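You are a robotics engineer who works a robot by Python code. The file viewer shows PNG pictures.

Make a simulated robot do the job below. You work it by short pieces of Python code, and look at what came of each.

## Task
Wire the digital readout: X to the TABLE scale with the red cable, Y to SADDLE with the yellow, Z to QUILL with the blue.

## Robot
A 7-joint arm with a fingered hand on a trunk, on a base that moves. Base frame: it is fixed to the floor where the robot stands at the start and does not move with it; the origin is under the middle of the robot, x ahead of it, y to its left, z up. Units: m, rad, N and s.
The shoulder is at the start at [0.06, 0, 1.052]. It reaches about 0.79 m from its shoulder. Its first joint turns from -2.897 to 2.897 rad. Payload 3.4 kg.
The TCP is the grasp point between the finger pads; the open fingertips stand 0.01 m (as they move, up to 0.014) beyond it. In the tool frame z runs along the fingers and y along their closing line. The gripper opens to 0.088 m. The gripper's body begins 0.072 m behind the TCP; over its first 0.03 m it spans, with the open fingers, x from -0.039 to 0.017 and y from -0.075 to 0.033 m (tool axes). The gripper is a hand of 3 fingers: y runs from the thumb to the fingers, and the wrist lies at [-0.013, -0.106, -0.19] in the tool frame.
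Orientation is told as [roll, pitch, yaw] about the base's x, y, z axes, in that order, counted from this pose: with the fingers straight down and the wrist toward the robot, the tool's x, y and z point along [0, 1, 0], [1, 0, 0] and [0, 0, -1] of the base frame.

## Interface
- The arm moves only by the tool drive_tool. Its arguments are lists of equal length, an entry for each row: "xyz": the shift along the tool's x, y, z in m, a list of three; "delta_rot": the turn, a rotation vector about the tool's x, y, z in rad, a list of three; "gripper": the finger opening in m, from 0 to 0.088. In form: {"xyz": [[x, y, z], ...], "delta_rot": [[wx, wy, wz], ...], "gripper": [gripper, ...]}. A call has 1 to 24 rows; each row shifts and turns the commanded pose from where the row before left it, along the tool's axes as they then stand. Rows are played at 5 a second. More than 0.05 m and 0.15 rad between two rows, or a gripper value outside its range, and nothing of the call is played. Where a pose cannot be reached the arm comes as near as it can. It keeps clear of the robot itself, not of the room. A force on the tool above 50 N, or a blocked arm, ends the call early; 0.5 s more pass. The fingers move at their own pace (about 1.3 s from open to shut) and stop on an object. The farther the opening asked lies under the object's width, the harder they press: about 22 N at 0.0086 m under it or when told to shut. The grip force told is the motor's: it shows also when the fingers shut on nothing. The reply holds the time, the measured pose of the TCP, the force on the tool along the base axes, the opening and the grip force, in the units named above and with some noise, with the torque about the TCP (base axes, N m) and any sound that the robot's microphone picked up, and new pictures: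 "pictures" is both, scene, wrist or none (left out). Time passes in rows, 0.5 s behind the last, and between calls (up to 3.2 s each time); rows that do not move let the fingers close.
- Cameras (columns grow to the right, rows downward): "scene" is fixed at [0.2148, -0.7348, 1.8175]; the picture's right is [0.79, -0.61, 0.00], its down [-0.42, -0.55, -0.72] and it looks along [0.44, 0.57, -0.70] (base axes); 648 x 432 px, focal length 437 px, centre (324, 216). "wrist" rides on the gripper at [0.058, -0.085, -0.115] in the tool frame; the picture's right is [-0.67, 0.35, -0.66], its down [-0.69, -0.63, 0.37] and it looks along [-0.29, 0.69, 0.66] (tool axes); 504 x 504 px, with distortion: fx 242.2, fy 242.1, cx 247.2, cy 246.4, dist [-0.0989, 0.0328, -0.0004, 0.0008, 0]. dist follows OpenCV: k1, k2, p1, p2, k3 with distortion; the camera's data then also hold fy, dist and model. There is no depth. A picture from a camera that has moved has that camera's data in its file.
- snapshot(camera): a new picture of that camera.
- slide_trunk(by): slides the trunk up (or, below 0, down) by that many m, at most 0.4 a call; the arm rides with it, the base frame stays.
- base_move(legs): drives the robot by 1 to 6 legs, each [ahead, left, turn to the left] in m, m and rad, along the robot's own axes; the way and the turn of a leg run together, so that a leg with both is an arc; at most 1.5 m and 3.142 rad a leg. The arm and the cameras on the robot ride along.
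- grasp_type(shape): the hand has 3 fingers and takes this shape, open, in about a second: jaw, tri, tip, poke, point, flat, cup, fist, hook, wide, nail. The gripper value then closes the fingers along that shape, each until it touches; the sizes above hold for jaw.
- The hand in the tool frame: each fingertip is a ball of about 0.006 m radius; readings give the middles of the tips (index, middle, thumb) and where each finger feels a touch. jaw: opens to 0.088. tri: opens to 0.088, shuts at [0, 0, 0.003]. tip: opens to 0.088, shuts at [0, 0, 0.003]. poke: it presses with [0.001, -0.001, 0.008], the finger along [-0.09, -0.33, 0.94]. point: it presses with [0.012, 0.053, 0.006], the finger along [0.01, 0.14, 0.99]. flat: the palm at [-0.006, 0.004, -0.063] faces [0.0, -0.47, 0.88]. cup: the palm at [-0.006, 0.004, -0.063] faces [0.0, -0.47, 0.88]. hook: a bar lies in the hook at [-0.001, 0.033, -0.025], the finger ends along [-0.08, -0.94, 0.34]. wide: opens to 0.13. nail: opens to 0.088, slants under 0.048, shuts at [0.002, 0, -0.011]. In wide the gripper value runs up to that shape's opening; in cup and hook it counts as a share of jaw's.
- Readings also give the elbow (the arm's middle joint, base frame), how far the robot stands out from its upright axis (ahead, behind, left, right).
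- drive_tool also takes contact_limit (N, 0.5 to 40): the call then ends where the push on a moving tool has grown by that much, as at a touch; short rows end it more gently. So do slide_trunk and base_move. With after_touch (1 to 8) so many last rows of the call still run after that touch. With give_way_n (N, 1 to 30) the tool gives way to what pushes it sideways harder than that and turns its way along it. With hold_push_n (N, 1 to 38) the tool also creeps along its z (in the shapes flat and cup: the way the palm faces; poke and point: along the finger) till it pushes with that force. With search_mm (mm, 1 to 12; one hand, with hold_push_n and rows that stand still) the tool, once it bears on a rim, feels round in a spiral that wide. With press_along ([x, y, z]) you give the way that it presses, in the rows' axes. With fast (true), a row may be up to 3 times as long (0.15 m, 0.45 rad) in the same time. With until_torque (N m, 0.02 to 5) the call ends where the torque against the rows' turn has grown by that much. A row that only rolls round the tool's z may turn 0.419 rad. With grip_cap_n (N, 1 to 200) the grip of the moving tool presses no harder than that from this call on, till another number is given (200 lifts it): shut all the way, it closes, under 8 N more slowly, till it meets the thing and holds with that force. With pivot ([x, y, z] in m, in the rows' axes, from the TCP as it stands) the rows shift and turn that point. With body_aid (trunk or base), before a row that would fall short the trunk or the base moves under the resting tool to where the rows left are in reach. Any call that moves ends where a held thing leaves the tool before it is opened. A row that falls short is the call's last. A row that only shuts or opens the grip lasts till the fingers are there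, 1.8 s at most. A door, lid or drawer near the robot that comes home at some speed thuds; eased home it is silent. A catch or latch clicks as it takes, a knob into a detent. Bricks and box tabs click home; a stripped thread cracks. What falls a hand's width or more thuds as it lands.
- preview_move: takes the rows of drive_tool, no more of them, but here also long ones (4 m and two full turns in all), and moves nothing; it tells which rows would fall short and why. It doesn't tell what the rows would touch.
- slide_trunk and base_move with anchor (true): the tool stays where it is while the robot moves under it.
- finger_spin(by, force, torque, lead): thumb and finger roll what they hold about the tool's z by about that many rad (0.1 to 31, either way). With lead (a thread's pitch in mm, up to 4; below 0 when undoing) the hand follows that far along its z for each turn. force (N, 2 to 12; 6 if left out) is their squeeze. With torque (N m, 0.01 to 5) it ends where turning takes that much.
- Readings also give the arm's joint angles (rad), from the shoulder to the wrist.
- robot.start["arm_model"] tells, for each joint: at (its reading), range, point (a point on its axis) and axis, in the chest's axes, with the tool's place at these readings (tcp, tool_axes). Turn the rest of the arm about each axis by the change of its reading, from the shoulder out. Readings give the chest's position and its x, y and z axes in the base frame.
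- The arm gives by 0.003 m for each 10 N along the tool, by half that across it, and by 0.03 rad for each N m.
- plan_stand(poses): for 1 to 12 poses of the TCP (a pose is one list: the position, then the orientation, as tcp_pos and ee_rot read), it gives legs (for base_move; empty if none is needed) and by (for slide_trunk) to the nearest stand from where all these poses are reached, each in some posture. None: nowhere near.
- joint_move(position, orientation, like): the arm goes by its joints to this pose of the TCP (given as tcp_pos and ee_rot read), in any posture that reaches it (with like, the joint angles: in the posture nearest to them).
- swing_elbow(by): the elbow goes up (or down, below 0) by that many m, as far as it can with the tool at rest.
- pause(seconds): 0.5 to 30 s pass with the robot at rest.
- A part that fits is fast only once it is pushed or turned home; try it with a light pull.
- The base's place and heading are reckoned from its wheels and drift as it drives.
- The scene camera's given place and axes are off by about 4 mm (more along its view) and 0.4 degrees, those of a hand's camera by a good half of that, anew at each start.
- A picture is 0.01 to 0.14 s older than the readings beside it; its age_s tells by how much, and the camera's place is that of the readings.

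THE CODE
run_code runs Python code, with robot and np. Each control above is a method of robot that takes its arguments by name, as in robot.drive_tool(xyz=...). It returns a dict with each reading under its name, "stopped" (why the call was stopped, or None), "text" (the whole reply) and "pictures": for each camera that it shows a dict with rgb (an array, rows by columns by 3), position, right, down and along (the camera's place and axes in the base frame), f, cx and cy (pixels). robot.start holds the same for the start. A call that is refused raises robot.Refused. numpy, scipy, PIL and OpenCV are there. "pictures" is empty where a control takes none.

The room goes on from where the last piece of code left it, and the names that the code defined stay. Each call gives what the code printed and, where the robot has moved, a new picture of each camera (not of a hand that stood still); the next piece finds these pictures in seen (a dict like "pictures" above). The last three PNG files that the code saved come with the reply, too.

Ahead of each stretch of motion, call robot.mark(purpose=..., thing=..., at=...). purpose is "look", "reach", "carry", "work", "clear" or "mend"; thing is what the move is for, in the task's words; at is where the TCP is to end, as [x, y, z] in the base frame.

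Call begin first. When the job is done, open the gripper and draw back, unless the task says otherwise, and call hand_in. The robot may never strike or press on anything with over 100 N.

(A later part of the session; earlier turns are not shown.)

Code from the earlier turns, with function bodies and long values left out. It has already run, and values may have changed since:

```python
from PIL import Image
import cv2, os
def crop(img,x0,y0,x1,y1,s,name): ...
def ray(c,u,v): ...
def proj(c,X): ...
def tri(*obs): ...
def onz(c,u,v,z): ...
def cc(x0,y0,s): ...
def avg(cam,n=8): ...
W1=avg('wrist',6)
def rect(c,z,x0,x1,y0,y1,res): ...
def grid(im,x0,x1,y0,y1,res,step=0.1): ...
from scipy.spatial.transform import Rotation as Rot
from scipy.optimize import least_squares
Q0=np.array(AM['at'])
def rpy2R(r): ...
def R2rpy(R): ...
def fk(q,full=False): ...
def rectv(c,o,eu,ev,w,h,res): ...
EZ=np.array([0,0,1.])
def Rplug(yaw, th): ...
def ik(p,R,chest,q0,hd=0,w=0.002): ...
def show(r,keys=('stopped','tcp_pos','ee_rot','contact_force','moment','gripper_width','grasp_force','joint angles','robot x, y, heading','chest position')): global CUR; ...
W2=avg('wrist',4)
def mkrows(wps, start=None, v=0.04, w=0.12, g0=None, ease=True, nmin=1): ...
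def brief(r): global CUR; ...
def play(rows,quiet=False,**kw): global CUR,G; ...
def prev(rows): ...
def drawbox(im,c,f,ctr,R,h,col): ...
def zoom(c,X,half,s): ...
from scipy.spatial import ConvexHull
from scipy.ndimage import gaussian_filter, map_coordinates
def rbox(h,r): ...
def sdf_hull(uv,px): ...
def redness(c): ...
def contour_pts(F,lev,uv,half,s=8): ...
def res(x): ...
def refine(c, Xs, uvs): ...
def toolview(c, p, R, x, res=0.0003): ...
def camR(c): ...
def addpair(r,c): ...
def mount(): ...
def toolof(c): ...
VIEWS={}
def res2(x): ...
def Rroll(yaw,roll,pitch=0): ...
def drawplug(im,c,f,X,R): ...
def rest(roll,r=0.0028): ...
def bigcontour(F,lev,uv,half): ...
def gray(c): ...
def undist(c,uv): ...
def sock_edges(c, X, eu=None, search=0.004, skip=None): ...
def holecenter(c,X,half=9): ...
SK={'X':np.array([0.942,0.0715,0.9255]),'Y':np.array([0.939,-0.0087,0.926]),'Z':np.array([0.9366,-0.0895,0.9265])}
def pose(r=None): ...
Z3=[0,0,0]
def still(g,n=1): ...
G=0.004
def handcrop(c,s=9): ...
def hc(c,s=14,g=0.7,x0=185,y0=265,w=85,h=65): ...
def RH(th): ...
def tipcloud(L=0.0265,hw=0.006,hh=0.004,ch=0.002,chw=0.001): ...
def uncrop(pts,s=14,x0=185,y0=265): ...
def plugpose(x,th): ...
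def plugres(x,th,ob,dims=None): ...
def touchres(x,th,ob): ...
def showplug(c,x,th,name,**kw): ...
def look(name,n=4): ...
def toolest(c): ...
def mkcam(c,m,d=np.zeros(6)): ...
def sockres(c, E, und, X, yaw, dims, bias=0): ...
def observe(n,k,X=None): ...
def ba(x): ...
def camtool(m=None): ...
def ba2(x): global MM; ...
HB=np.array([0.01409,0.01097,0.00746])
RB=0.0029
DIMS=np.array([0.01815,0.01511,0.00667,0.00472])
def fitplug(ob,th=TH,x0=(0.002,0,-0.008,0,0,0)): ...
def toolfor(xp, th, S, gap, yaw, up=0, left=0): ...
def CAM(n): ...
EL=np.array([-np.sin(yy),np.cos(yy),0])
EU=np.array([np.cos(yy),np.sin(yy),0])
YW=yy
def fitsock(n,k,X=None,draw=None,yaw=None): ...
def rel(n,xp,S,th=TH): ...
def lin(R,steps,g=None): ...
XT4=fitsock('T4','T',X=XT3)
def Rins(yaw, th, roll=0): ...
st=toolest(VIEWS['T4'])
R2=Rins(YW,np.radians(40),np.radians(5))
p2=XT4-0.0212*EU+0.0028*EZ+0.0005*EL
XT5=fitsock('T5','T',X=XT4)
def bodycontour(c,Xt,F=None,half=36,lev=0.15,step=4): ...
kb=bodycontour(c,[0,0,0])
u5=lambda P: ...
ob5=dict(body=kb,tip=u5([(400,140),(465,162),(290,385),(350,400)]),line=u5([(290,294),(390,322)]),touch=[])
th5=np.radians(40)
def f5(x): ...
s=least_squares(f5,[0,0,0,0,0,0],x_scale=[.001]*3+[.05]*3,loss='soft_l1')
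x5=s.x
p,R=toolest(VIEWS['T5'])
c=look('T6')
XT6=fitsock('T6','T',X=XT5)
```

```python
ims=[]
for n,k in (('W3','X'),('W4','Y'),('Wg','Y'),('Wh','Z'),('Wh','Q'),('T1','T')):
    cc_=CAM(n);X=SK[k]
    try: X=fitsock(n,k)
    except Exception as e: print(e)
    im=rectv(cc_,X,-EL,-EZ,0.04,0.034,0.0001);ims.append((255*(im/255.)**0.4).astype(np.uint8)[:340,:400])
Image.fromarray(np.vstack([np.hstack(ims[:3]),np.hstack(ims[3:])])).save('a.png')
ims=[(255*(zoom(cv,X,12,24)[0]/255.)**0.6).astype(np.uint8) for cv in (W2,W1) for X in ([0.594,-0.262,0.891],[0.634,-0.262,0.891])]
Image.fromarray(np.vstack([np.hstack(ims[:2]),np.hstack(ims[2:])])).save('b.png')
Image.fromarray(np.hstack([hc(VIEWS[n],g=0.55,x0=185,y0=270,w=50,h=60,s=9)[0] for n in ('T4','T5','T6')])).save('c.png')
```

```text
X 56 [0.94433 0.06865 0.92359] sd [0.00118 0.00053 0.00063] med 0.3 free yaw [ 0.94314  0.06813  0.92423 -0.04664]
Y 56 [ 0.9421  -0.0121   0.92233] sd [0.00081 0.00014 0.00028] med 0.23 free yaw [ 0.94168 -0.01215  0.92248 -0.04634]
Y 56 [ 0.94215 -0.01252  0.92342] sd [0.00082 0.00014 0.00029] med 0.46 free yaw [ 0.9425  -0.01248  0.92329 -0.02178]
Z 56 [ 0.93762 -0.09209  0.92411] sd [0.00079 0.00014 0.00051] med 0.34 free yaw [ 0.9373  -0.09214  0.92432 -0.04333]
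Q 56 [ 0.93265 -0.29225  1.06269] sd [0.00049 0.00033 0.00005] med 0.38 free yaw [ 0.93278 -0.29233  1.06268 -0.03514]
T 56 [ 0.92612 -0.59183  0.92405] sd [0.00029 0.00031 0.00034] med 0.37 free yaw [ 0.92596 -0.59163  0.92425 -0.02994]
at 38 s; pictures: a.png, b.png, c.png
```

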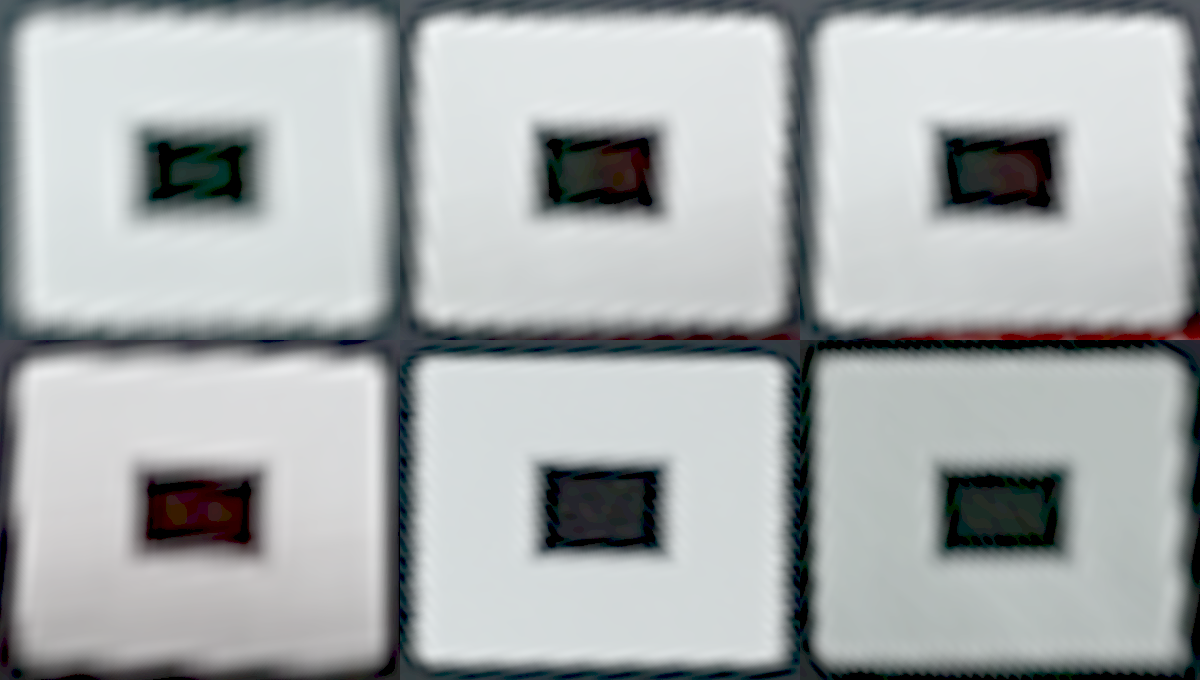

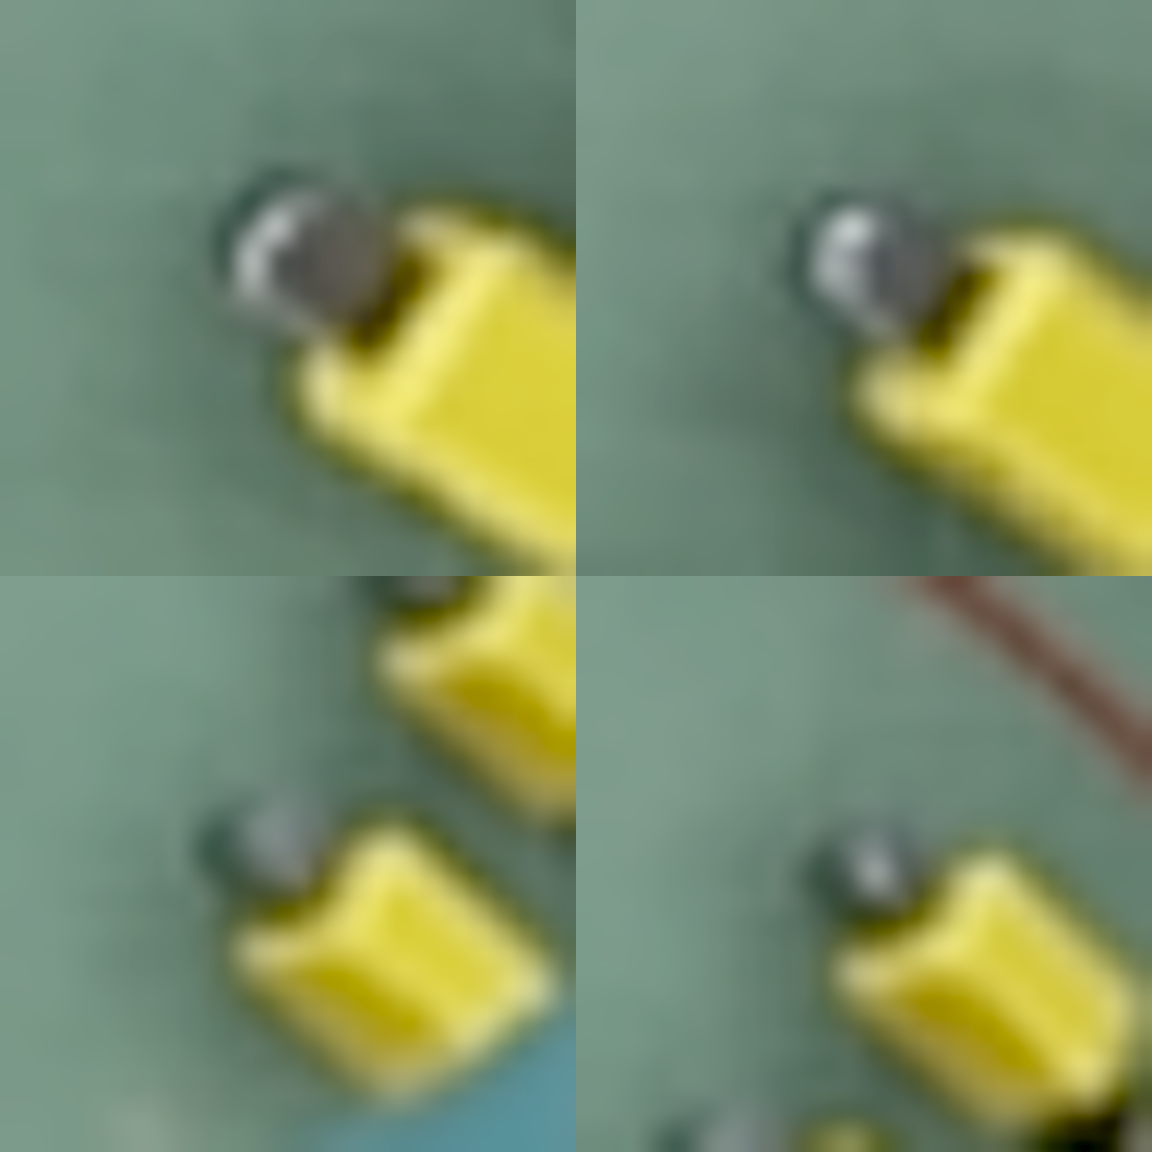

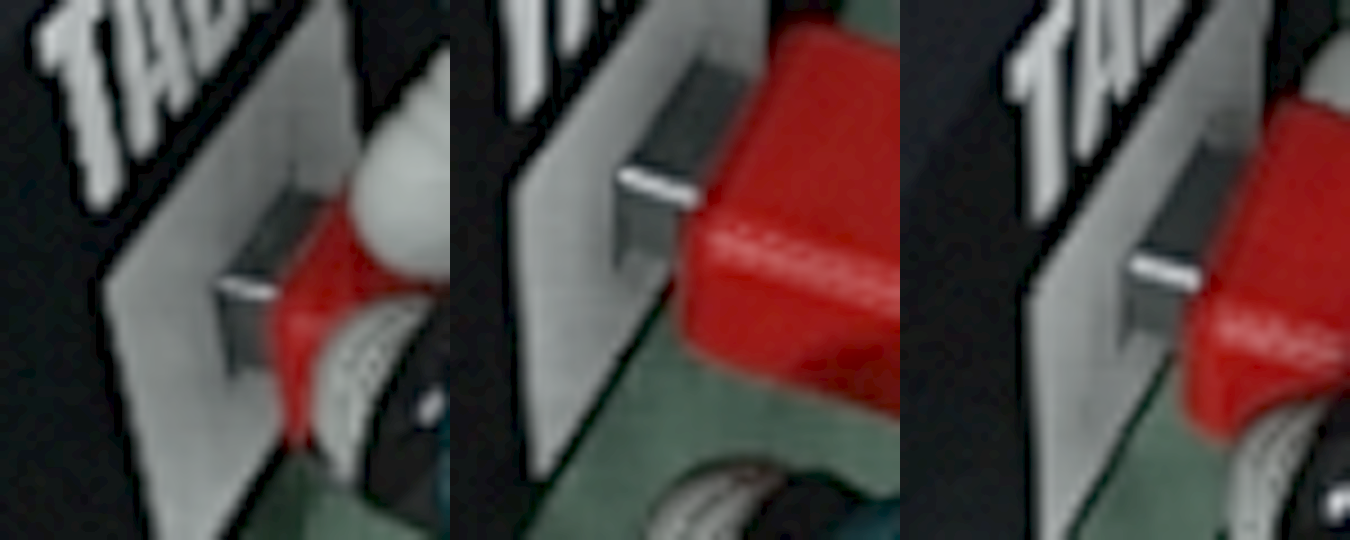

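```python
p,R=toolest(VIEWS['T5'])
r=play(lin(R,[(-0.004,0,0)]*3+[(0,0,0)]*2))
c=look('T7');a=hc(c,g=0.55,x0=185,y0=270,w=60,h=60,s=10)[0]
```

```text
time: 39.2
tcp_pos: [0.907, -0.5903, 0.9267]
ee_rot: [0.701, -0.088, -1.607]
contact_force: [1.5, -1.3, 3.6]
mean force: [-0.12, -1.64, 2.83]
moment: [0.02, -0.03, 0.04]
gripper_width: 0.0147
grasp_force: 21.9
fingertips: [[0.003, 0.0141, 0.0039], [-0.0082, 0.0143, 0.003], [-0.0015, -0.0149, 0.0021]]
touch: [[0.0031, 0.0113, 0.0029], [-0.0089, 0.0099, 0.0025], [-0.0017, -0.0104, 0.002]]
joint angles: [0.703, 1.232, 0.134, 0.618, 2.32, -0.429, -1.431]
joints allow a turn about the tool's z of: [0.175, -1.222]
at 39 s; pictures: scene, wrist
```

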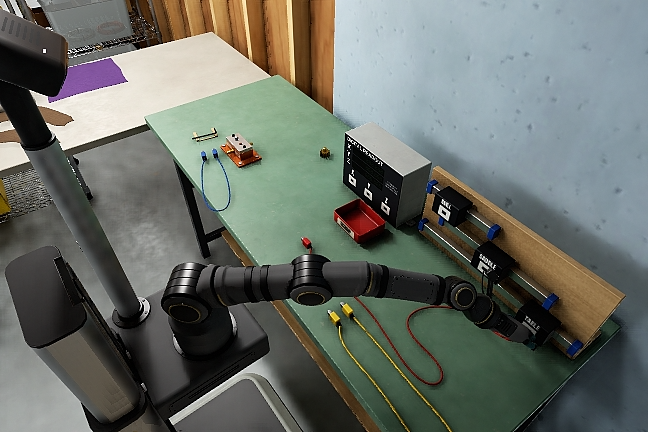

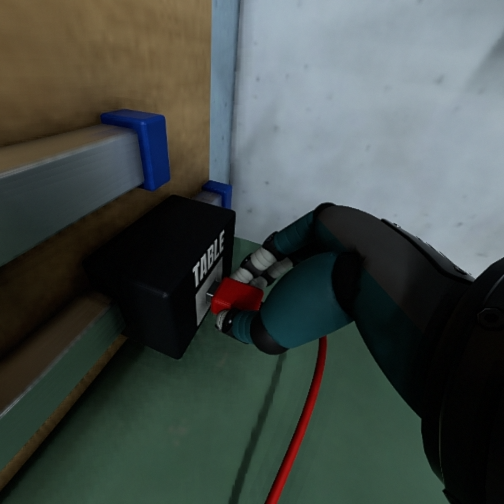

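```python
r=play(lin(R,[(-0.00125,0,0.0005)]*2+[(0,0,0)]*2))
c=look('T8');b=hc(c,g=0.55,x0=185,y0=270,w=60,h=60,s=10)[0]
Image.fromarray(np.hstack([a,b])).save('a.png')
```

```text
time: 40.1
tcp_pos: [0.9059, -0.5907, 0.9266]
ee_rot: [0.702, -0.088, -1.608]
contact_force: [6.5, -1.8, 2.0]
mean force: [5.7, -1.95, 2.17]
moment: [0.02, -0.05, -0.03]
gripper_width: 0.0148
grasp_force: 21.4
fingertips: [[0.003, 0.0141, 0.0039], [-0.0082, 0.0143, 0.003], [-0.0015, -0.0149, 0.0021]]
touch: [[0.0033, 0.0113, 0.0033], [-0.0089, 0.0098, 0.0028], [-0.0026, -0.0117, 0.0018]]
joint angles: [0.703, 1.218, 0.129, 0.639, 2.314, -0.421, -1.419]
joints allow a turn about the tool's z of: [0.175, -1.222]
at 40 s; pictures: scene, wrist, a.png
```

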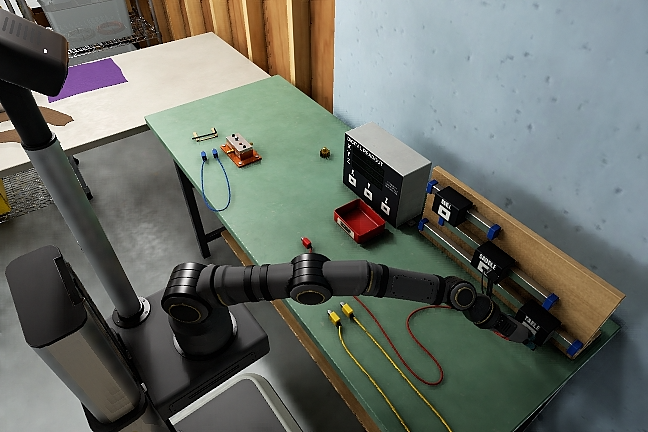

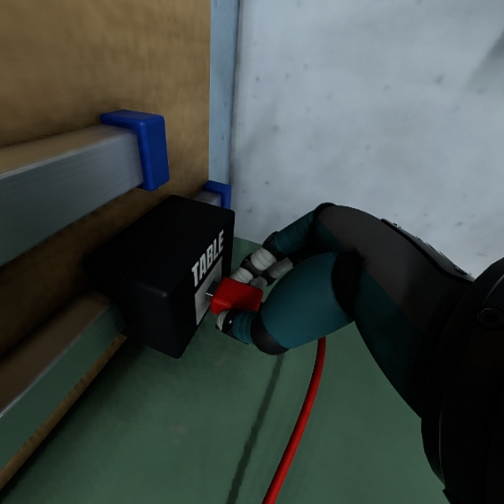

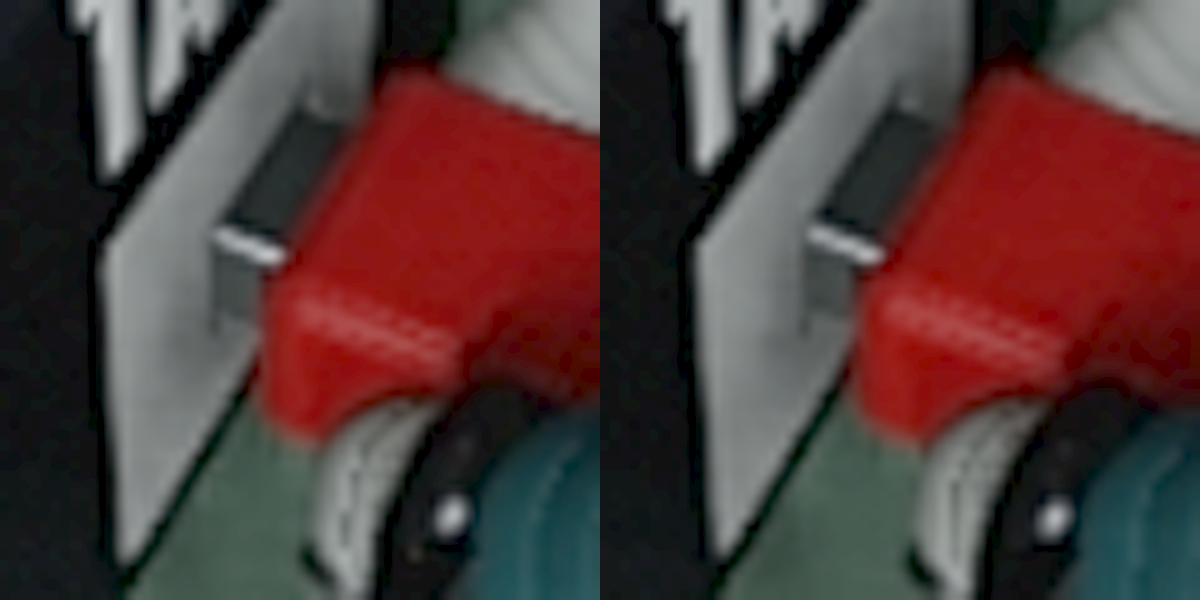

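```python
def sock_edges(c,X,eu=None,search=0.004,hole=True,sides=(0,1,2,3)):
    eu=-EL if eu is None else eu
    g=gray(c);rgb=c['rgb'].astype(float);sat=(rgb.max(2)-rgb.min(2));out=[]
    for hw,hh,sg,sr,nm in ((DIMS[0],DIMS[1],1,search,0),(DIMS[2],DIMS[3],-1,min(search,0.003),1))[:2 if hole else 1]:
        for side,(n,t,hn,ht) in enumerate(((eu,EZ,hw,hh),(-eu,EZ,hw,hh),(EZ,eu,hh,hw),(-EZ,eu,hh,hw))):
            for a in np.linspace(-1,1,15 if nm==0 else 5)*(ht-(0.003 if nm==0 else 0.002)):
                d=np.linspace(-sr,sr,81);pts=X+np.outer(hn+d,n)+a*t;uv=proj(c,pts)
                if uv.min()<2 or uv.max()>501: continue
                v=map_coordinates(g,[uv[:,1],uv[:,0]],order=1)*sg
                if map_coordinates(sat,[uv[:,1],uv[:,0]],order=1).max()>32: continue
                hi,lo=np.median(v[:12]),np.median(v[-12:])
                if hi-lo<35 or min(abs(hi),abs(lo))>0.35*max(abs(hi),abs(lo)): continue
                cr=np.where((v[:-1]>=(hi+lo)/2)&(v[1:]<(hi+lo)/2))[0]
                if len(cr)!=1: continue
                i=cr[0];fr=(v[i]-(hi+lo)/2)/(v[i]-v[i+1]);out.append((nm,side,*(uv[i]+fr*(uv[i+1]-uv[i]))))
    return np.array(out)
def fitsock(n,k,X=None,draw=None,hole=True,prior=0.003,quiet=False):
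    c=CAM(n);X0=SK[k] if X is None else X;X=X0
    for sr in (0.006,0.003,0.003):
        E=sock_edges(c,X,search=sr,hole=hole);und=undist(c,E[:,2:])
        s=least_squares(lambda x:np.r_[sockres(c,E,und,x,YW,DIMS,0.03)/0.25,(x-X0)/prior],X,x_scale=.001,loss='cauchy');X=s.x
    if not quiet: print(k,len(E),np.bincount((E[:,0]*4+E[:,1]).astype(int)),X,'sd',np.sqrt(np.diag(np.linalg.inv(s.jac.T@s.jac))).round(4),'med',np.median(abs(s.fun)).round(2))
    if draw:
        im,f=zoom(c,X,45,9)
        for e in E: cv2.circle(im,tuple(np.round(f(e[2:])).astype(int)),2,(255,0,0),-1)
        for hw,hh in (DIMS[:2],DIMS[2:]): drawbox(im,c,f,X,np.c_[EU,EL,EZ],np.array([0,hw,hh]),(0,255,255))
        Image.fromarray(im).save(draw)
    return X
ims=[]
for n in ('T3','T4','T5','T6','T7','T8'):
    X=fitsock(n,'T',hole=False,prior=0.001);cv_=CAM(n)
    im=rectv(cv_,X-0.012*EU+0.004*EZ,EU,-EL,0.05,0.04,0.0001);im=(255*(im/255.)**0.55).astype(np.uint8)[:400,:500].copy()
    for d in (0,-0.005,-0.01): k=int((d+0.012+0.025)/0.0001);cv2.line(im,(k,0),(k,399),(255,255,0),1)
    for d in (-0.006,0.006): k=int((d+0.02)/0.0001);cv2.line(im,(0,k),(499,k),(0,255,255),1)
    cv2.putText(im,n,(5,20),0,0.7,(255,255,255),2);ims.append(im)
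Image.fromarray(np.vstack([np.hstack(ims[:3]),np.hstack(ims[3:])])).save('a.png')
```

```text
T 49 [11 15 15  8] [ 0.92581 -0.59093  0.92356] sd [0.0002 0.0003 0.0003] med 0.26
T 45 [ 8 15 15  7] [ 0.92546 -0.59124  0.92311] sd [0.0002 0.0004 0.0004] med 0.35
T 49 [11 15 15  8] [ 0.92507 -0.59107  0.92387] sd [0.0002 0.0003 0.0004] med 0.26
T 45 [ 8 15 15  7] [ 0.92581 -0.59117  0.92347] sd [0.0002 0.0004 0.0005] med 0.26
T 46 [ 9 15 15  7] [ 0.92502 -0.59101  0.92353] sd [0.0002 0.0004 0.0005] med 0.34
T 45 [ 8 15 15  7] [ 0.92497 -0.59079  0.92352] sd [0.0002 0.0004 0.0005] med 0.33
at 40 s; pictures: a.png
```

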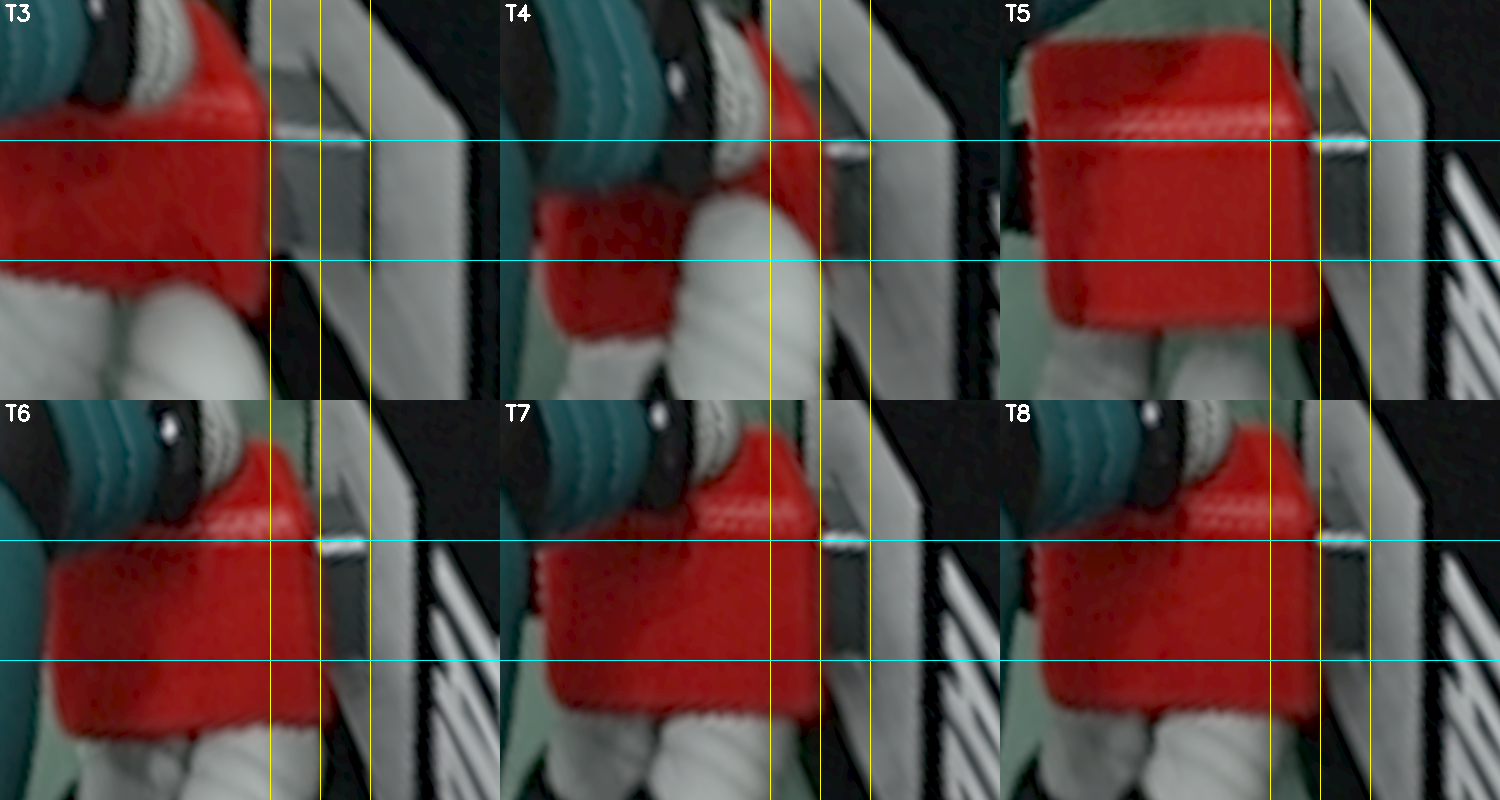

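```python
def FS(r=None):
    r=r or CUR;return np.array(r.get('mean force',r['contact_force']))@np.c_[EU,EL,EZ]
def depthpic(n,k,X=None):
    X=fitsock(n,k,X=X,hole=False,prior=0.001,quiet=True);cv_=CAM(n)
    im=rectv(cv_,X-0.012*EU+0.004*EZ,EU,-EL,0.05,0.04,0.0001);im=(255*(im/255.)**0.55).astype(np.uint8)[:400,:500].copy()
    for d in (0,-0.005,-0.01): k_=int((d+0.012+0.025)/0.0001);cv2.line(im,(k_,0),(k_,399),(255,255,0),1)
    for d in (-0.006,0.006): k_=int((d+0.02)/0.0001);cv2.line(im,(0,k_),(499,k_),(0,255,255),1)
    cv2.putText(im,n,(5,20),0,0.7,(255,255,255),2)
    print(n,'tcp rel socket mm',((toolest(VIEWS[n])[0]-X)@np.c_[EU,EL,EZ]*1000).round(1));return im
ims=[]
r=play(lin(R,[(0.003,0.0002,0.0003)]*3+[(0,0,0)]*2),quiet=True);print(FS(),r['moment'],r['text'].count('sound'));look('T9');ims.append(depthpic('T9','T'))
F=FS();r=play(lin(R,[(0.0025,0.0006+F[1]*0.00017,F[2]*0.00017)]*2+[(0,0,0)]*2));print(FS());look('T10');ims.append(depthpic('T10','T'))
Image.fromarray(np.hstack(ims)).save('a.png')
```

```text
[-4.81438 -0.24953  2.41   ] [0.1, 0.03, -0.08] 0
T9 tcp rel socket mm [-15.9  -0.7   5.6]
time: 42.4
tcp_pos: [0.9118, -0.5915, 0.9303]
ee_rot: [0.693, -0.083, -1.614]
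contact_force: [-14.5, 0.8, 1.1]
mean force: [-13.92, 0.87, 1.41]
moment: [0.18, 0.06, -0.13]
gripper_width: 0.0144
grasp_force: 21.9
fingertips: [[-0.0003, 0.0135, 0.0028], [-0.0092, 0.0137, 0.0033], [-0.0096, -0.0145, 0.0004]]
touch: [[-0.0002, 0.0099, 0.004], [-0.0093, 0.0107, 0.002], [-0.008, -0.0128, 0.0022]]
joint angles: [0.696, 1.339, 0.209, 0.412, 2.349, -0.531, -1.546]
joints allow a turn about the tool's z of: [0.0, -1.047]
[-13.94117   0.40866   1.41   ]
T10 tcp rel socket mm [-13.8  -1.3   6.4]
at 42 s; pictures: scene, wrist, a.png
```

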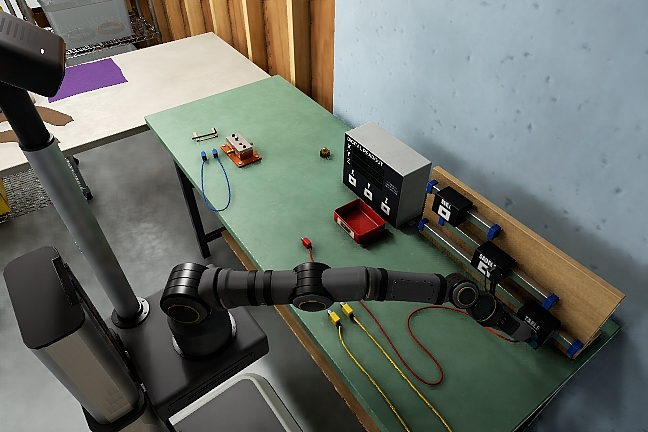

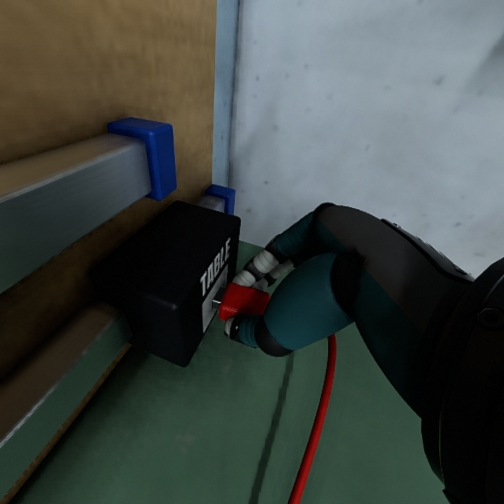

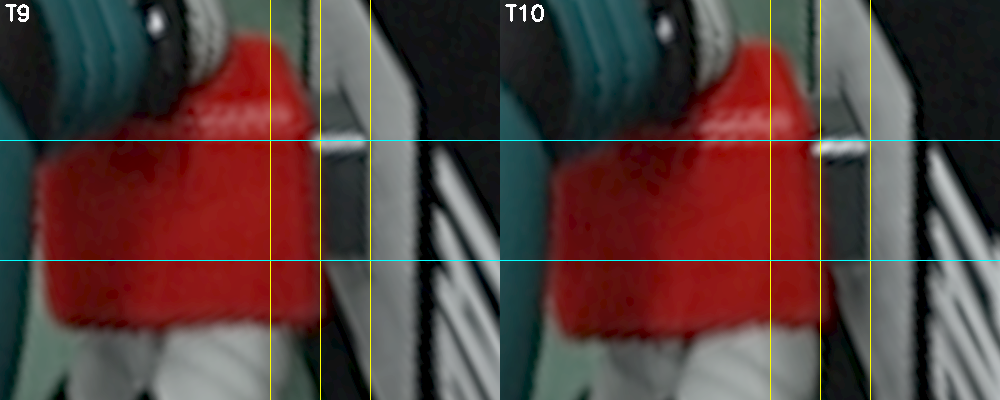

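```python
robot.mark(purpose='clear',thing='red cable plug in the TABLE socket',at=[0.83,-0.55,1.0])
r=play(dict(xyz=[(R.T@(-0.003*EU)).tolist()]*2+[Z3],delta_rot=[Z3]*3,gripper=[G,G,0.04]),quiet=True)
p,Rn=pose()
rows=mkrows([(p-0.012*EU+0.016*EZ,Rn,0.04),(p+[-0.06,0.03,0.06],Rins(0.1,np.radians(45),0.03),0.045)],v=0.025)
r=play(rows)
c=look('T11');Image.fromarray(depthpic('T11','T')).save('a.png')
S=avg('scene',3);Image.fromarray(S['rgb'][200:432,280:600]).resize((1280,928),Image.BICUBIC).save('b.png')
```

```text
time: 45.8
tcp_pos: [0.8517, -0.5605, 0.9888]
ee_rot: [0.792, -0.027, -1.472]
contact_force: [0.0, 0.2, -0.1]
moment: [0.0, 0.01, 0.01]
gripper_width: 0.0444
grasp_force: 0.0
fingertips: [[0.005, 0.0282, 0.0025], [-0.0097, 0.0293, 0.0033], [-0.0016, -0.0295, 0.0022]]
joint angles: [0.948, 0.792, 0.312, 1.244, 2.334, -0.176, -1.511]
joints allow a turn about the tool's z of: [0.698, -1.571]
T11 tcp rel socket mm [-74.7  28.4  64.7]
at 46 s; pictures: scene, wrist, a.png, b.png
```

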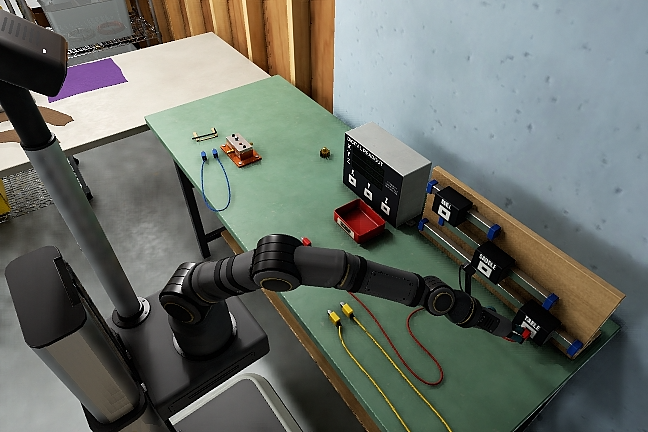

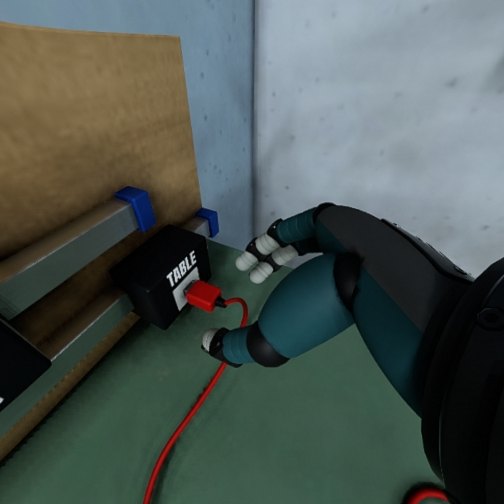

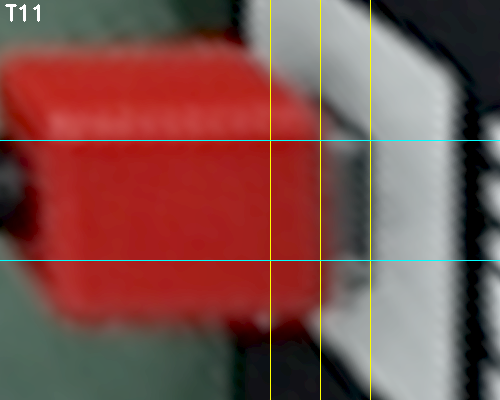

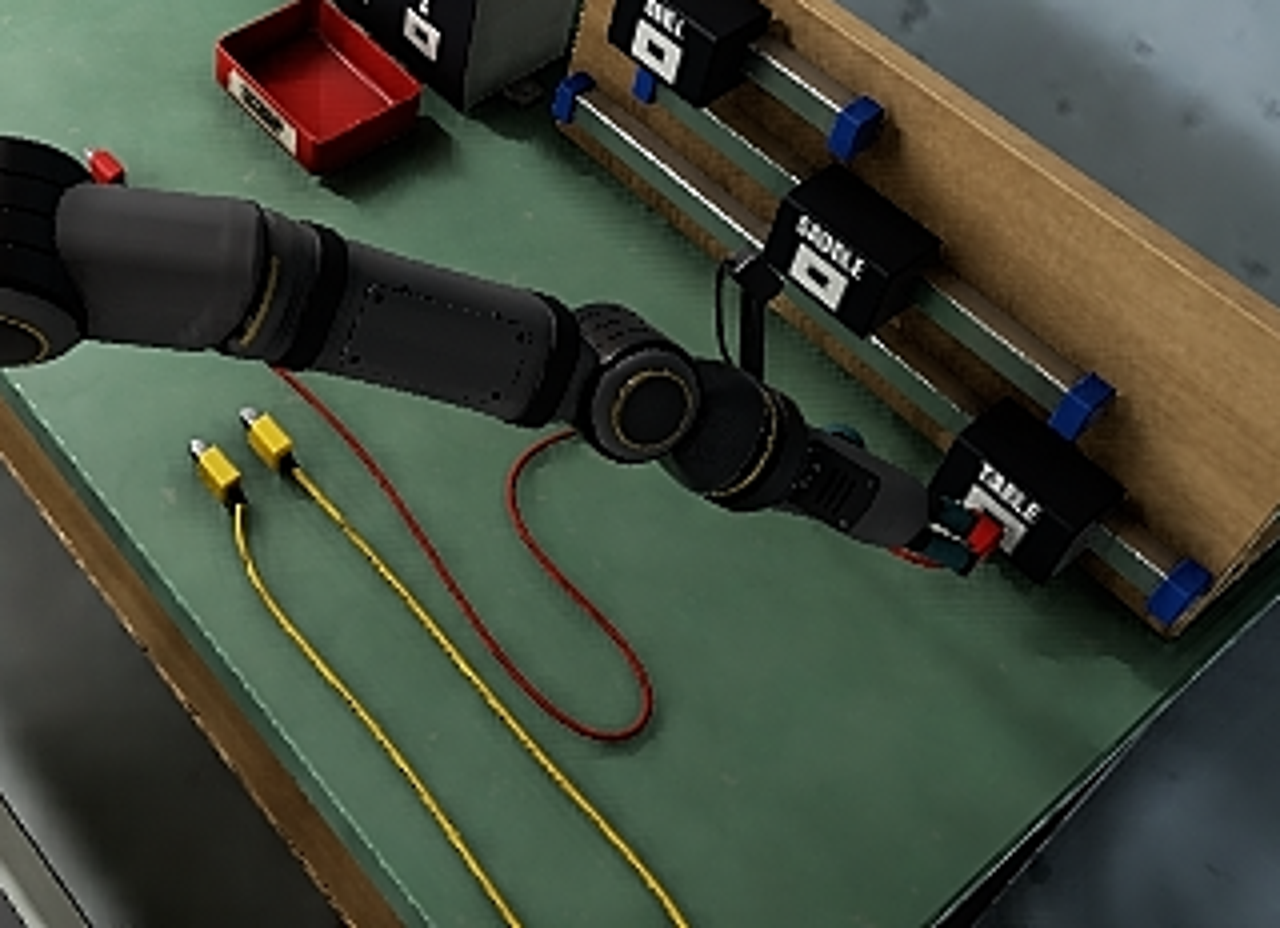

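```python
robot.mark(purpose='reach',thing='second red cable plug',at=[0.7015,-0.041,0.893])
r=robot.base_move(legs=[[0.0,0.085,0.0]]);CUR=r;print(r['robot x, y, heading'],r['stopped'])
r=robot.grasp_type(shape='tip');brief(r);G=0.088
TH2=np.radians(48)
Rp=Rplug(np.radians(88.7),TH2)
p,R=pose()
rows=mkrows([([0.75,-0.25,0.99],Rplug(np.radians(55),TH2),0.06),([0.703,-0.07,0.95],Rplug(np.radians(86),TH2),0.046),([0.7015,-0.045,0.93],Rp,0.046)],v=0.04)
prev(rows)
```

```text
[0.2665, -0.0399, 0.013] None
time: 48.0
tcp_pos: [0.8515, -0.4745, 0.9885]
ee_rot: [0.791, -0.027, -1.472]
contact_force: [0.3, 0.2, 0.2]
moment: [0.0, 0.02, 0.0]
gripper_width: 0.0813
grasp_force: 0.0
fingertips: [[0.0, 0.0484, 0.0018], [-0.0081, -0.0035, -0.038], [0.0003, -0.0497, 0.0011]]
joint angles: [0.951, 0.794, 0.316, 1.243, 2.334, -0.178, -1.515]
13 rows
every row is in reach
fingertips at the last pose, as now bent (base frame): [[0.751, -0.045, 0.929], [0.699, -0.079, 0.95], [0.652, -0.043, 0.93]]
at 48 s; pictures: scene, wrist
```

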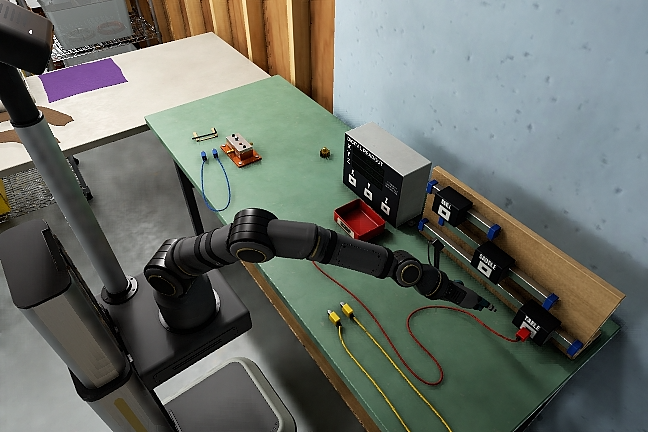

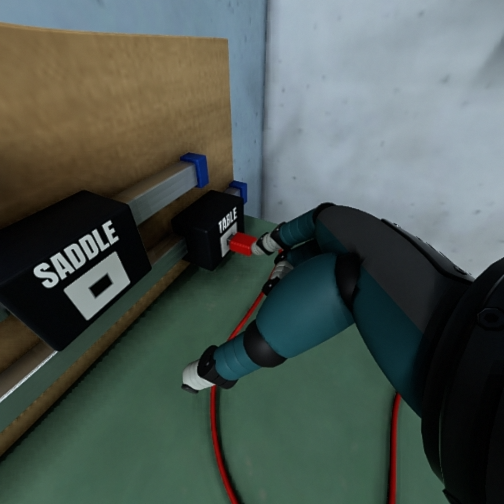

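```python
look('S0');XS=fitsock('S0','S')
r=play(rows)
c=look('R1')
for k in 'XYZ': print(fitsock('R1',k)-SK[k])
Image.fromarray(c['rgb'][180:460,120:400]).resize((1120,1120),Image.BICUBIC).save('a.png')
```

```text
S 80 [15 15 15 15  5  5  5  5] [ 0.93002 -0.4395   0.99335] sd [0.0002 0.0001 0.0002] med 0.36
time: 52.1
tcp_pos: [0.702, -0.046, 0.9318]
ee_rot: [0.833, -0.003, -0.025]
contact_force: [-0.3, 0.4, 0.2]
moment: [0.03, -0.04, -0.01]
gripper_width: 0.0458
grasp_force: 0.0
fingertips: [[-0.0006, 0.0292, 0.0046], [-0.0086, -0.003, -0.0392], [-0.0002, -0.0302, 0.0035]]
joint angles: [1.82, 1.449, 1.527, 2.279, 2.136, -0.529, -2.674]
joints allow a turn about the tool's z of: [6.109, -0.175]
X 80 [15 15 15 15  5  5  5  5] [0.94306 0.06903 0.92383] sd [0.0012 0.0006 0.0005] med 0.38
[-0.00158  0.00073  0.00025]
Y 68 [15 15 15  3  5  5  5  5] [ 0.93923 -0.01102  0.9243 ] sd [0.001  0.0003 0.0004] med 0.16
[-0.00276  0.00064  0.00072]
Z 65 [15 15 15  0  5  5  5  5] [ 0.93952 -0.09039  0.92319] sd [0.001  0.0001 0.0004] med 0.22
[ 0.00018  0.00123 -0.00038]
at 52 s; pictures: scene, wrist, a.png
```

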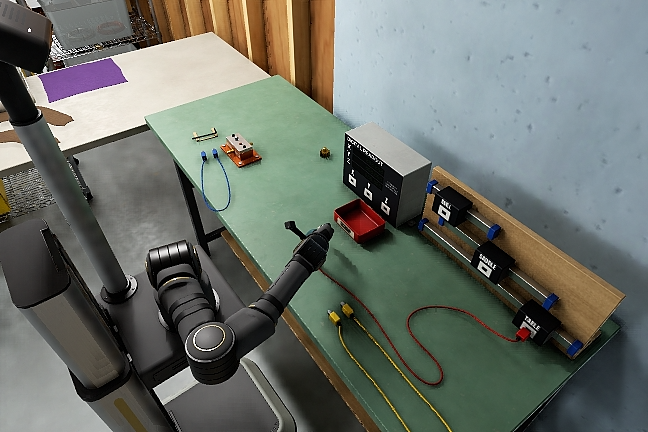

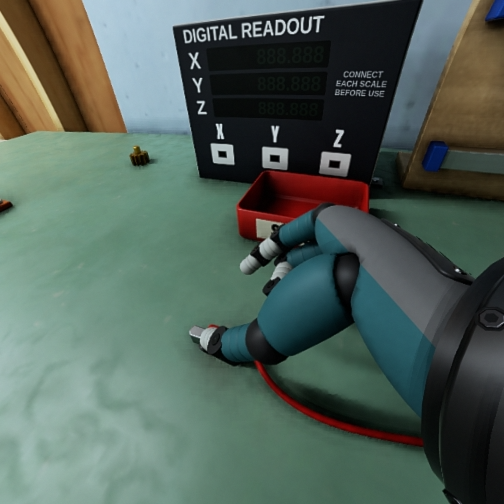

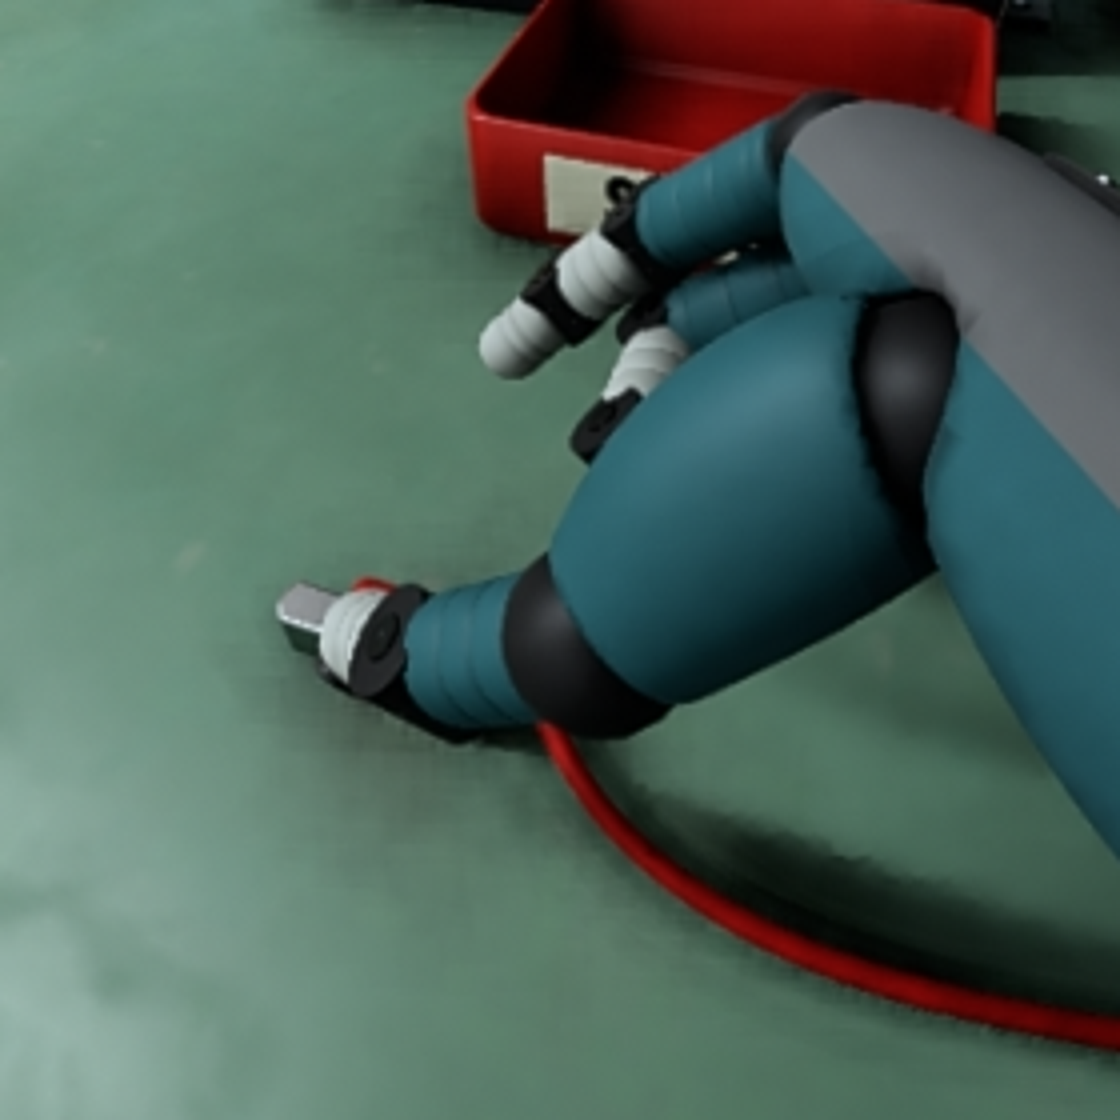

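```python
def Rw_(yaw,roll=0,pitch=0): return Rot.from_euler('ZYX',[yaw,pitch,roll]).as_matrix()
def ovl(n,X,Rw,half=45,s=10,g=0.8):
    c=CAM(n);im,f=zoom(c,X,half,s);im=(255*(im/255.)**g).astype(np.uint8)
    for pts,col in ((rbox(HB,RB),(255,255,0)),(tipcloud(),(0,255,255))):
        uv=f(proj(c,pts@Rw.T+X));cv2.polylines(im,[np.round(uv[ConvexHull(uv).vertices]).astype(np.int32)],True,col,1)
    drawbox(im,c,f,X+Rw[:,0]*0.01925,Rw,np.array([.00525,.006,.004]),(255,0,255));return im
Image.fromarray(ovl('R1',np.array([0.689,-0.039,0.891]),Rw_(1.549,np.pi/2))).save('a.png')
print(CUR['elbow'],CUR['chest position'])
p,R=pose()
prev(mkrows([([0.7015,-0.041,0.892],R),([0.715,-0.041,0.91],R),([0.712,-0.043,0.889],R),([0.72,-0.02,0.95],R),([0.8,0.07,0.96],Rplug(0.5,TH2)),([0.94,0.068,0.925],Rplug(YW,TH2))],v=0.03))
ch=np.array(CUR['chest position'])
for pp,RR in (([0.712,-0.043,0.889],R),([0.94,0.068,0.925],Rplug(YW,TH2))):
    for q0 in (Q0,np.array(CUR['joint angles'])):
        q,e=ik(pp,RR,ch,q0);print(q.round(2),e,(fk(q,True)[2]+ch)[3].round(2))
```

```text
[0.3011, -0.2991, 1.0836] [0.2702, -0.0397, 1.0537]
22 rows
every row is in reach
fingertips at the last pose, as now bent (base frame): [[0.942, 0.041, 0.921], [0.906, 0.074, 0.944], [0.943, 0.1, 0.922]]
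[ 0.56  0.45  0.06  2.24  1.56  0.91 -1.54] 0.00011380918722299685 [ 0.45 -0.12  1.27]
[ 1.75  1.49  1.39  2.24  2.05 -0.44 -2.71] 5.210885031002275e-06 [ 0.32 -0.3   1.07]
[-0.26  0.97  0.31  1.19  1.71 -1.17 -0.09] 0.00012145829104260515 [0.55 0.03 1.17]
[ 0.15  1.32  1.19  1.19  0.97 -1.6  -0.19] 0.00010094526791153332 [ 0.59 -0.05  1.11]
at 52 s; pictures: scene, wrist, a.png
```

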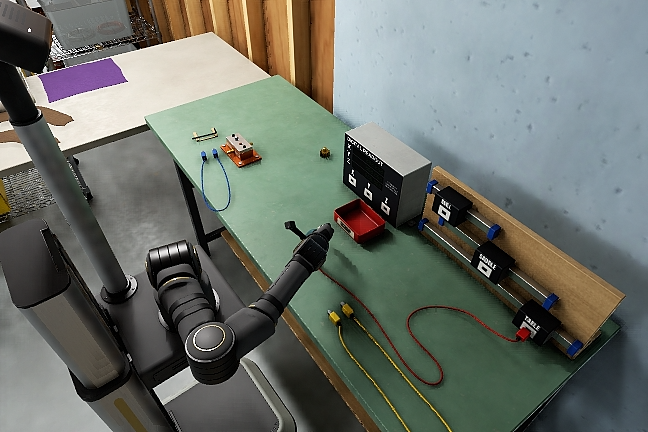

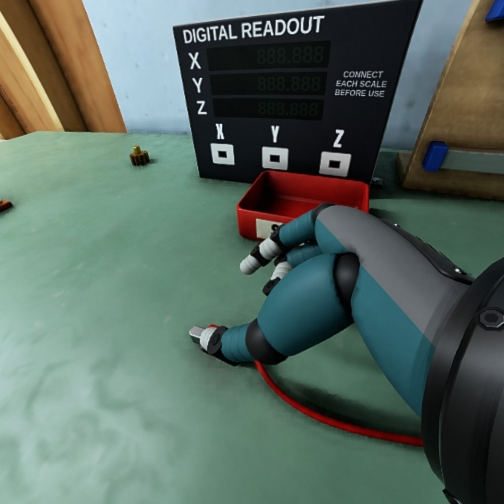

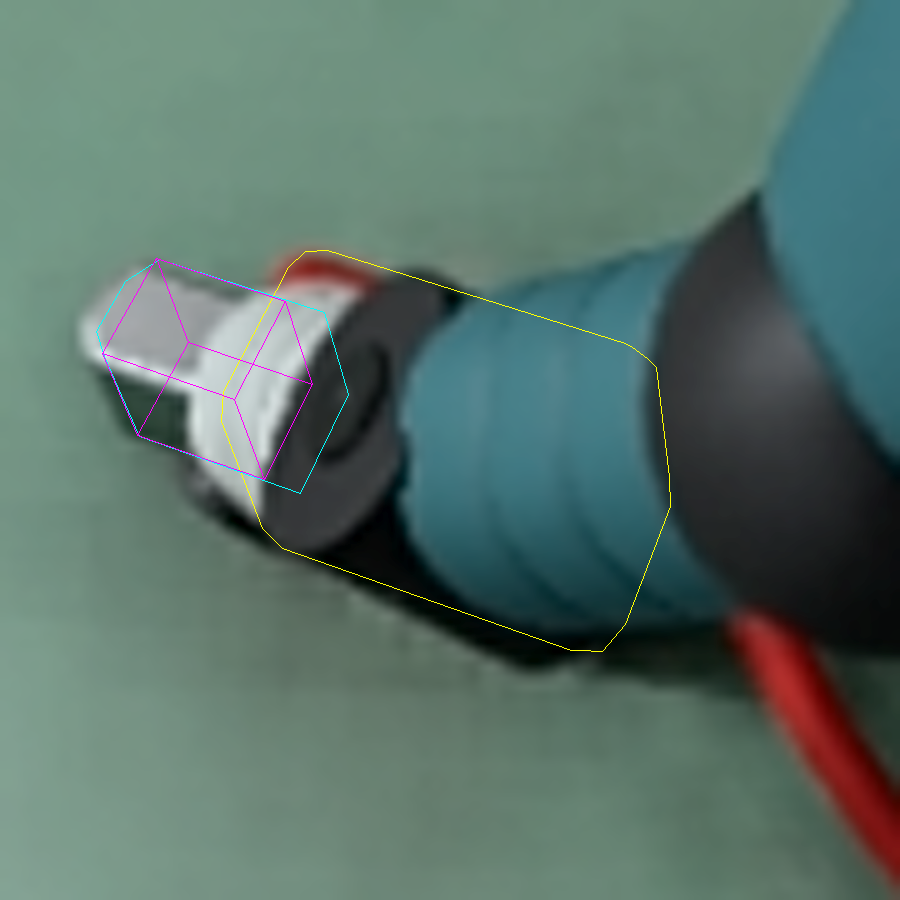

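```python
ct=camtool()
for nm,uv in (('DIP',(120+598/4,180+428/4)),('PIP',(120+632/4,180+318/4)),('iDIP',(120+540/4,180+278/4)),('iPIP',(120+620/4,180+195/4))):
    o,d=ray(ct,*uv)
    for x in ((-0.002,-0.004) if nm[0]!='i' else (0.007,0.010)):
        X=o+d*(x-o[0])/d[0];X[0]-=0.006
        print(nm,X,[(RH(np.radians(t)).T@X*1000).round(0) for t in (40,48)])
```

```text
DIP [-0.008    0.00068 -0.02534] [array([-22.,  -1.,  14.]), array([-24.,  -1.,  11.])]
DIP [-0.01     0.00333 -0.0225 ] [array([-22.,  -3.,  11.]), array([-23.,  -3.,   8.])]
PIP [-0.008    0.02376 -0.02351] [array([-21., -24.,  13.]), array([-23., -24.,  10.])]
PIP [-0.01     0.02717 -0.0206 ] [array([-21., -27.,   9.]), array([-22., -27.,   6.])]
iDIP [ 0.001    0.03286 -0.00719] [array([ -4., -33.,   6.]), array([ -5., -33.,   6.])]
iDIP [ 0.004    0.02634 -0.01325] [array([ -5., -26.,  13.]), array([ -7., -26.,  12.])]
iPIP [ 0.001    0.04743 -0.02028] [array([-12., -47.,  16.]), array([-14., -47.,  14.])]
iPIP [ 0.004    0.04007 -0.02558] [array([-13., -40.,  22.]), array([-16., -40.,  20.])]
at 52 s; pictures: none, as the robot has not moved
```

```python
TH2=np.radians(44);ZT=0.880
def flickway(X,yaw,th,g=0.046,back=0.019,gb=0.04):
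    R=Rplug(yaw,th);b=R[:,1];th_t=np.array([0,-(g/2+0.0072),0.0035]);base=np.array([X[0],X[1],ZT])
    def T(s,z): return (base+b*s/1000+EZ*z/1000-R@th_t,R,g)
    down=[T(-19,27),T(-17.5,16.5)]
    arc=[T(-13.5,17.5),T(-8,21.7),T(-2,24.7),T(5,26.2),T(12,26.3),T(19,25),T(25,24)]
    a=np.array([np.cos(yaw),np.sin(yaw),0])
    return down,arc,(base+b*back-a*0.002+EZ*0.029,R,gb)
Xr=np.array([0.689,-0.038,0.891]);down,arc,ret=flickway(Xr,1.549,TH2)
st=toolest(VIEWS['R1'])
def cat(*rs): return {k:sum((r[k] for r in rs),[]) for k in rs[0]}
r1=mkrows(down,start=st,v=0.012,w=0.04,ease=False)
r2=mkrows(arc,start=down[-1][:2],v=0.0075,ease=False)
r3=mkrows([(arc[-1][0]+[-0.012,0,0.003],arc[-1][1],0.044),ret],start=arc[-1][:2],v=0.013,ease=False)
robot.mark(purpose='work',thing='second red cable plug (tip it onto its flat side)',at=ret[0].tolist())
r=play(cat(r1,r2,r3))
c=look('R2')
Image.fromarray(ovl('R2',np.array([0.708,-0.038,0.8875]),Rw_(1.549))).save('a.png')
```

```text
time: 55.3
tcp_pos: [0.7083, -0.0398, 0.907]
ee_rot: [0.774, 0.003, -0.02]
contact_force: [0.0, 0.8, 1.4]
moment: [0.02, 0.0, -0.03]
gripper_width: 0.0395
grasp_force: 0.0
fingertips: [[-0.0003, 0.0263, 0.0027], [-0.0086, -0.003, -0.0392], [-0.0003, -0.0273, 0.0025]]
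joint angles: [1.754, 1.377, 1.463, 2.276, 2.072, -0.45, -2.632]
joints allow a turn about the tool's z of: [6.283, -0.175]
at 55 s; pictures: scene, wrist, a.png
```

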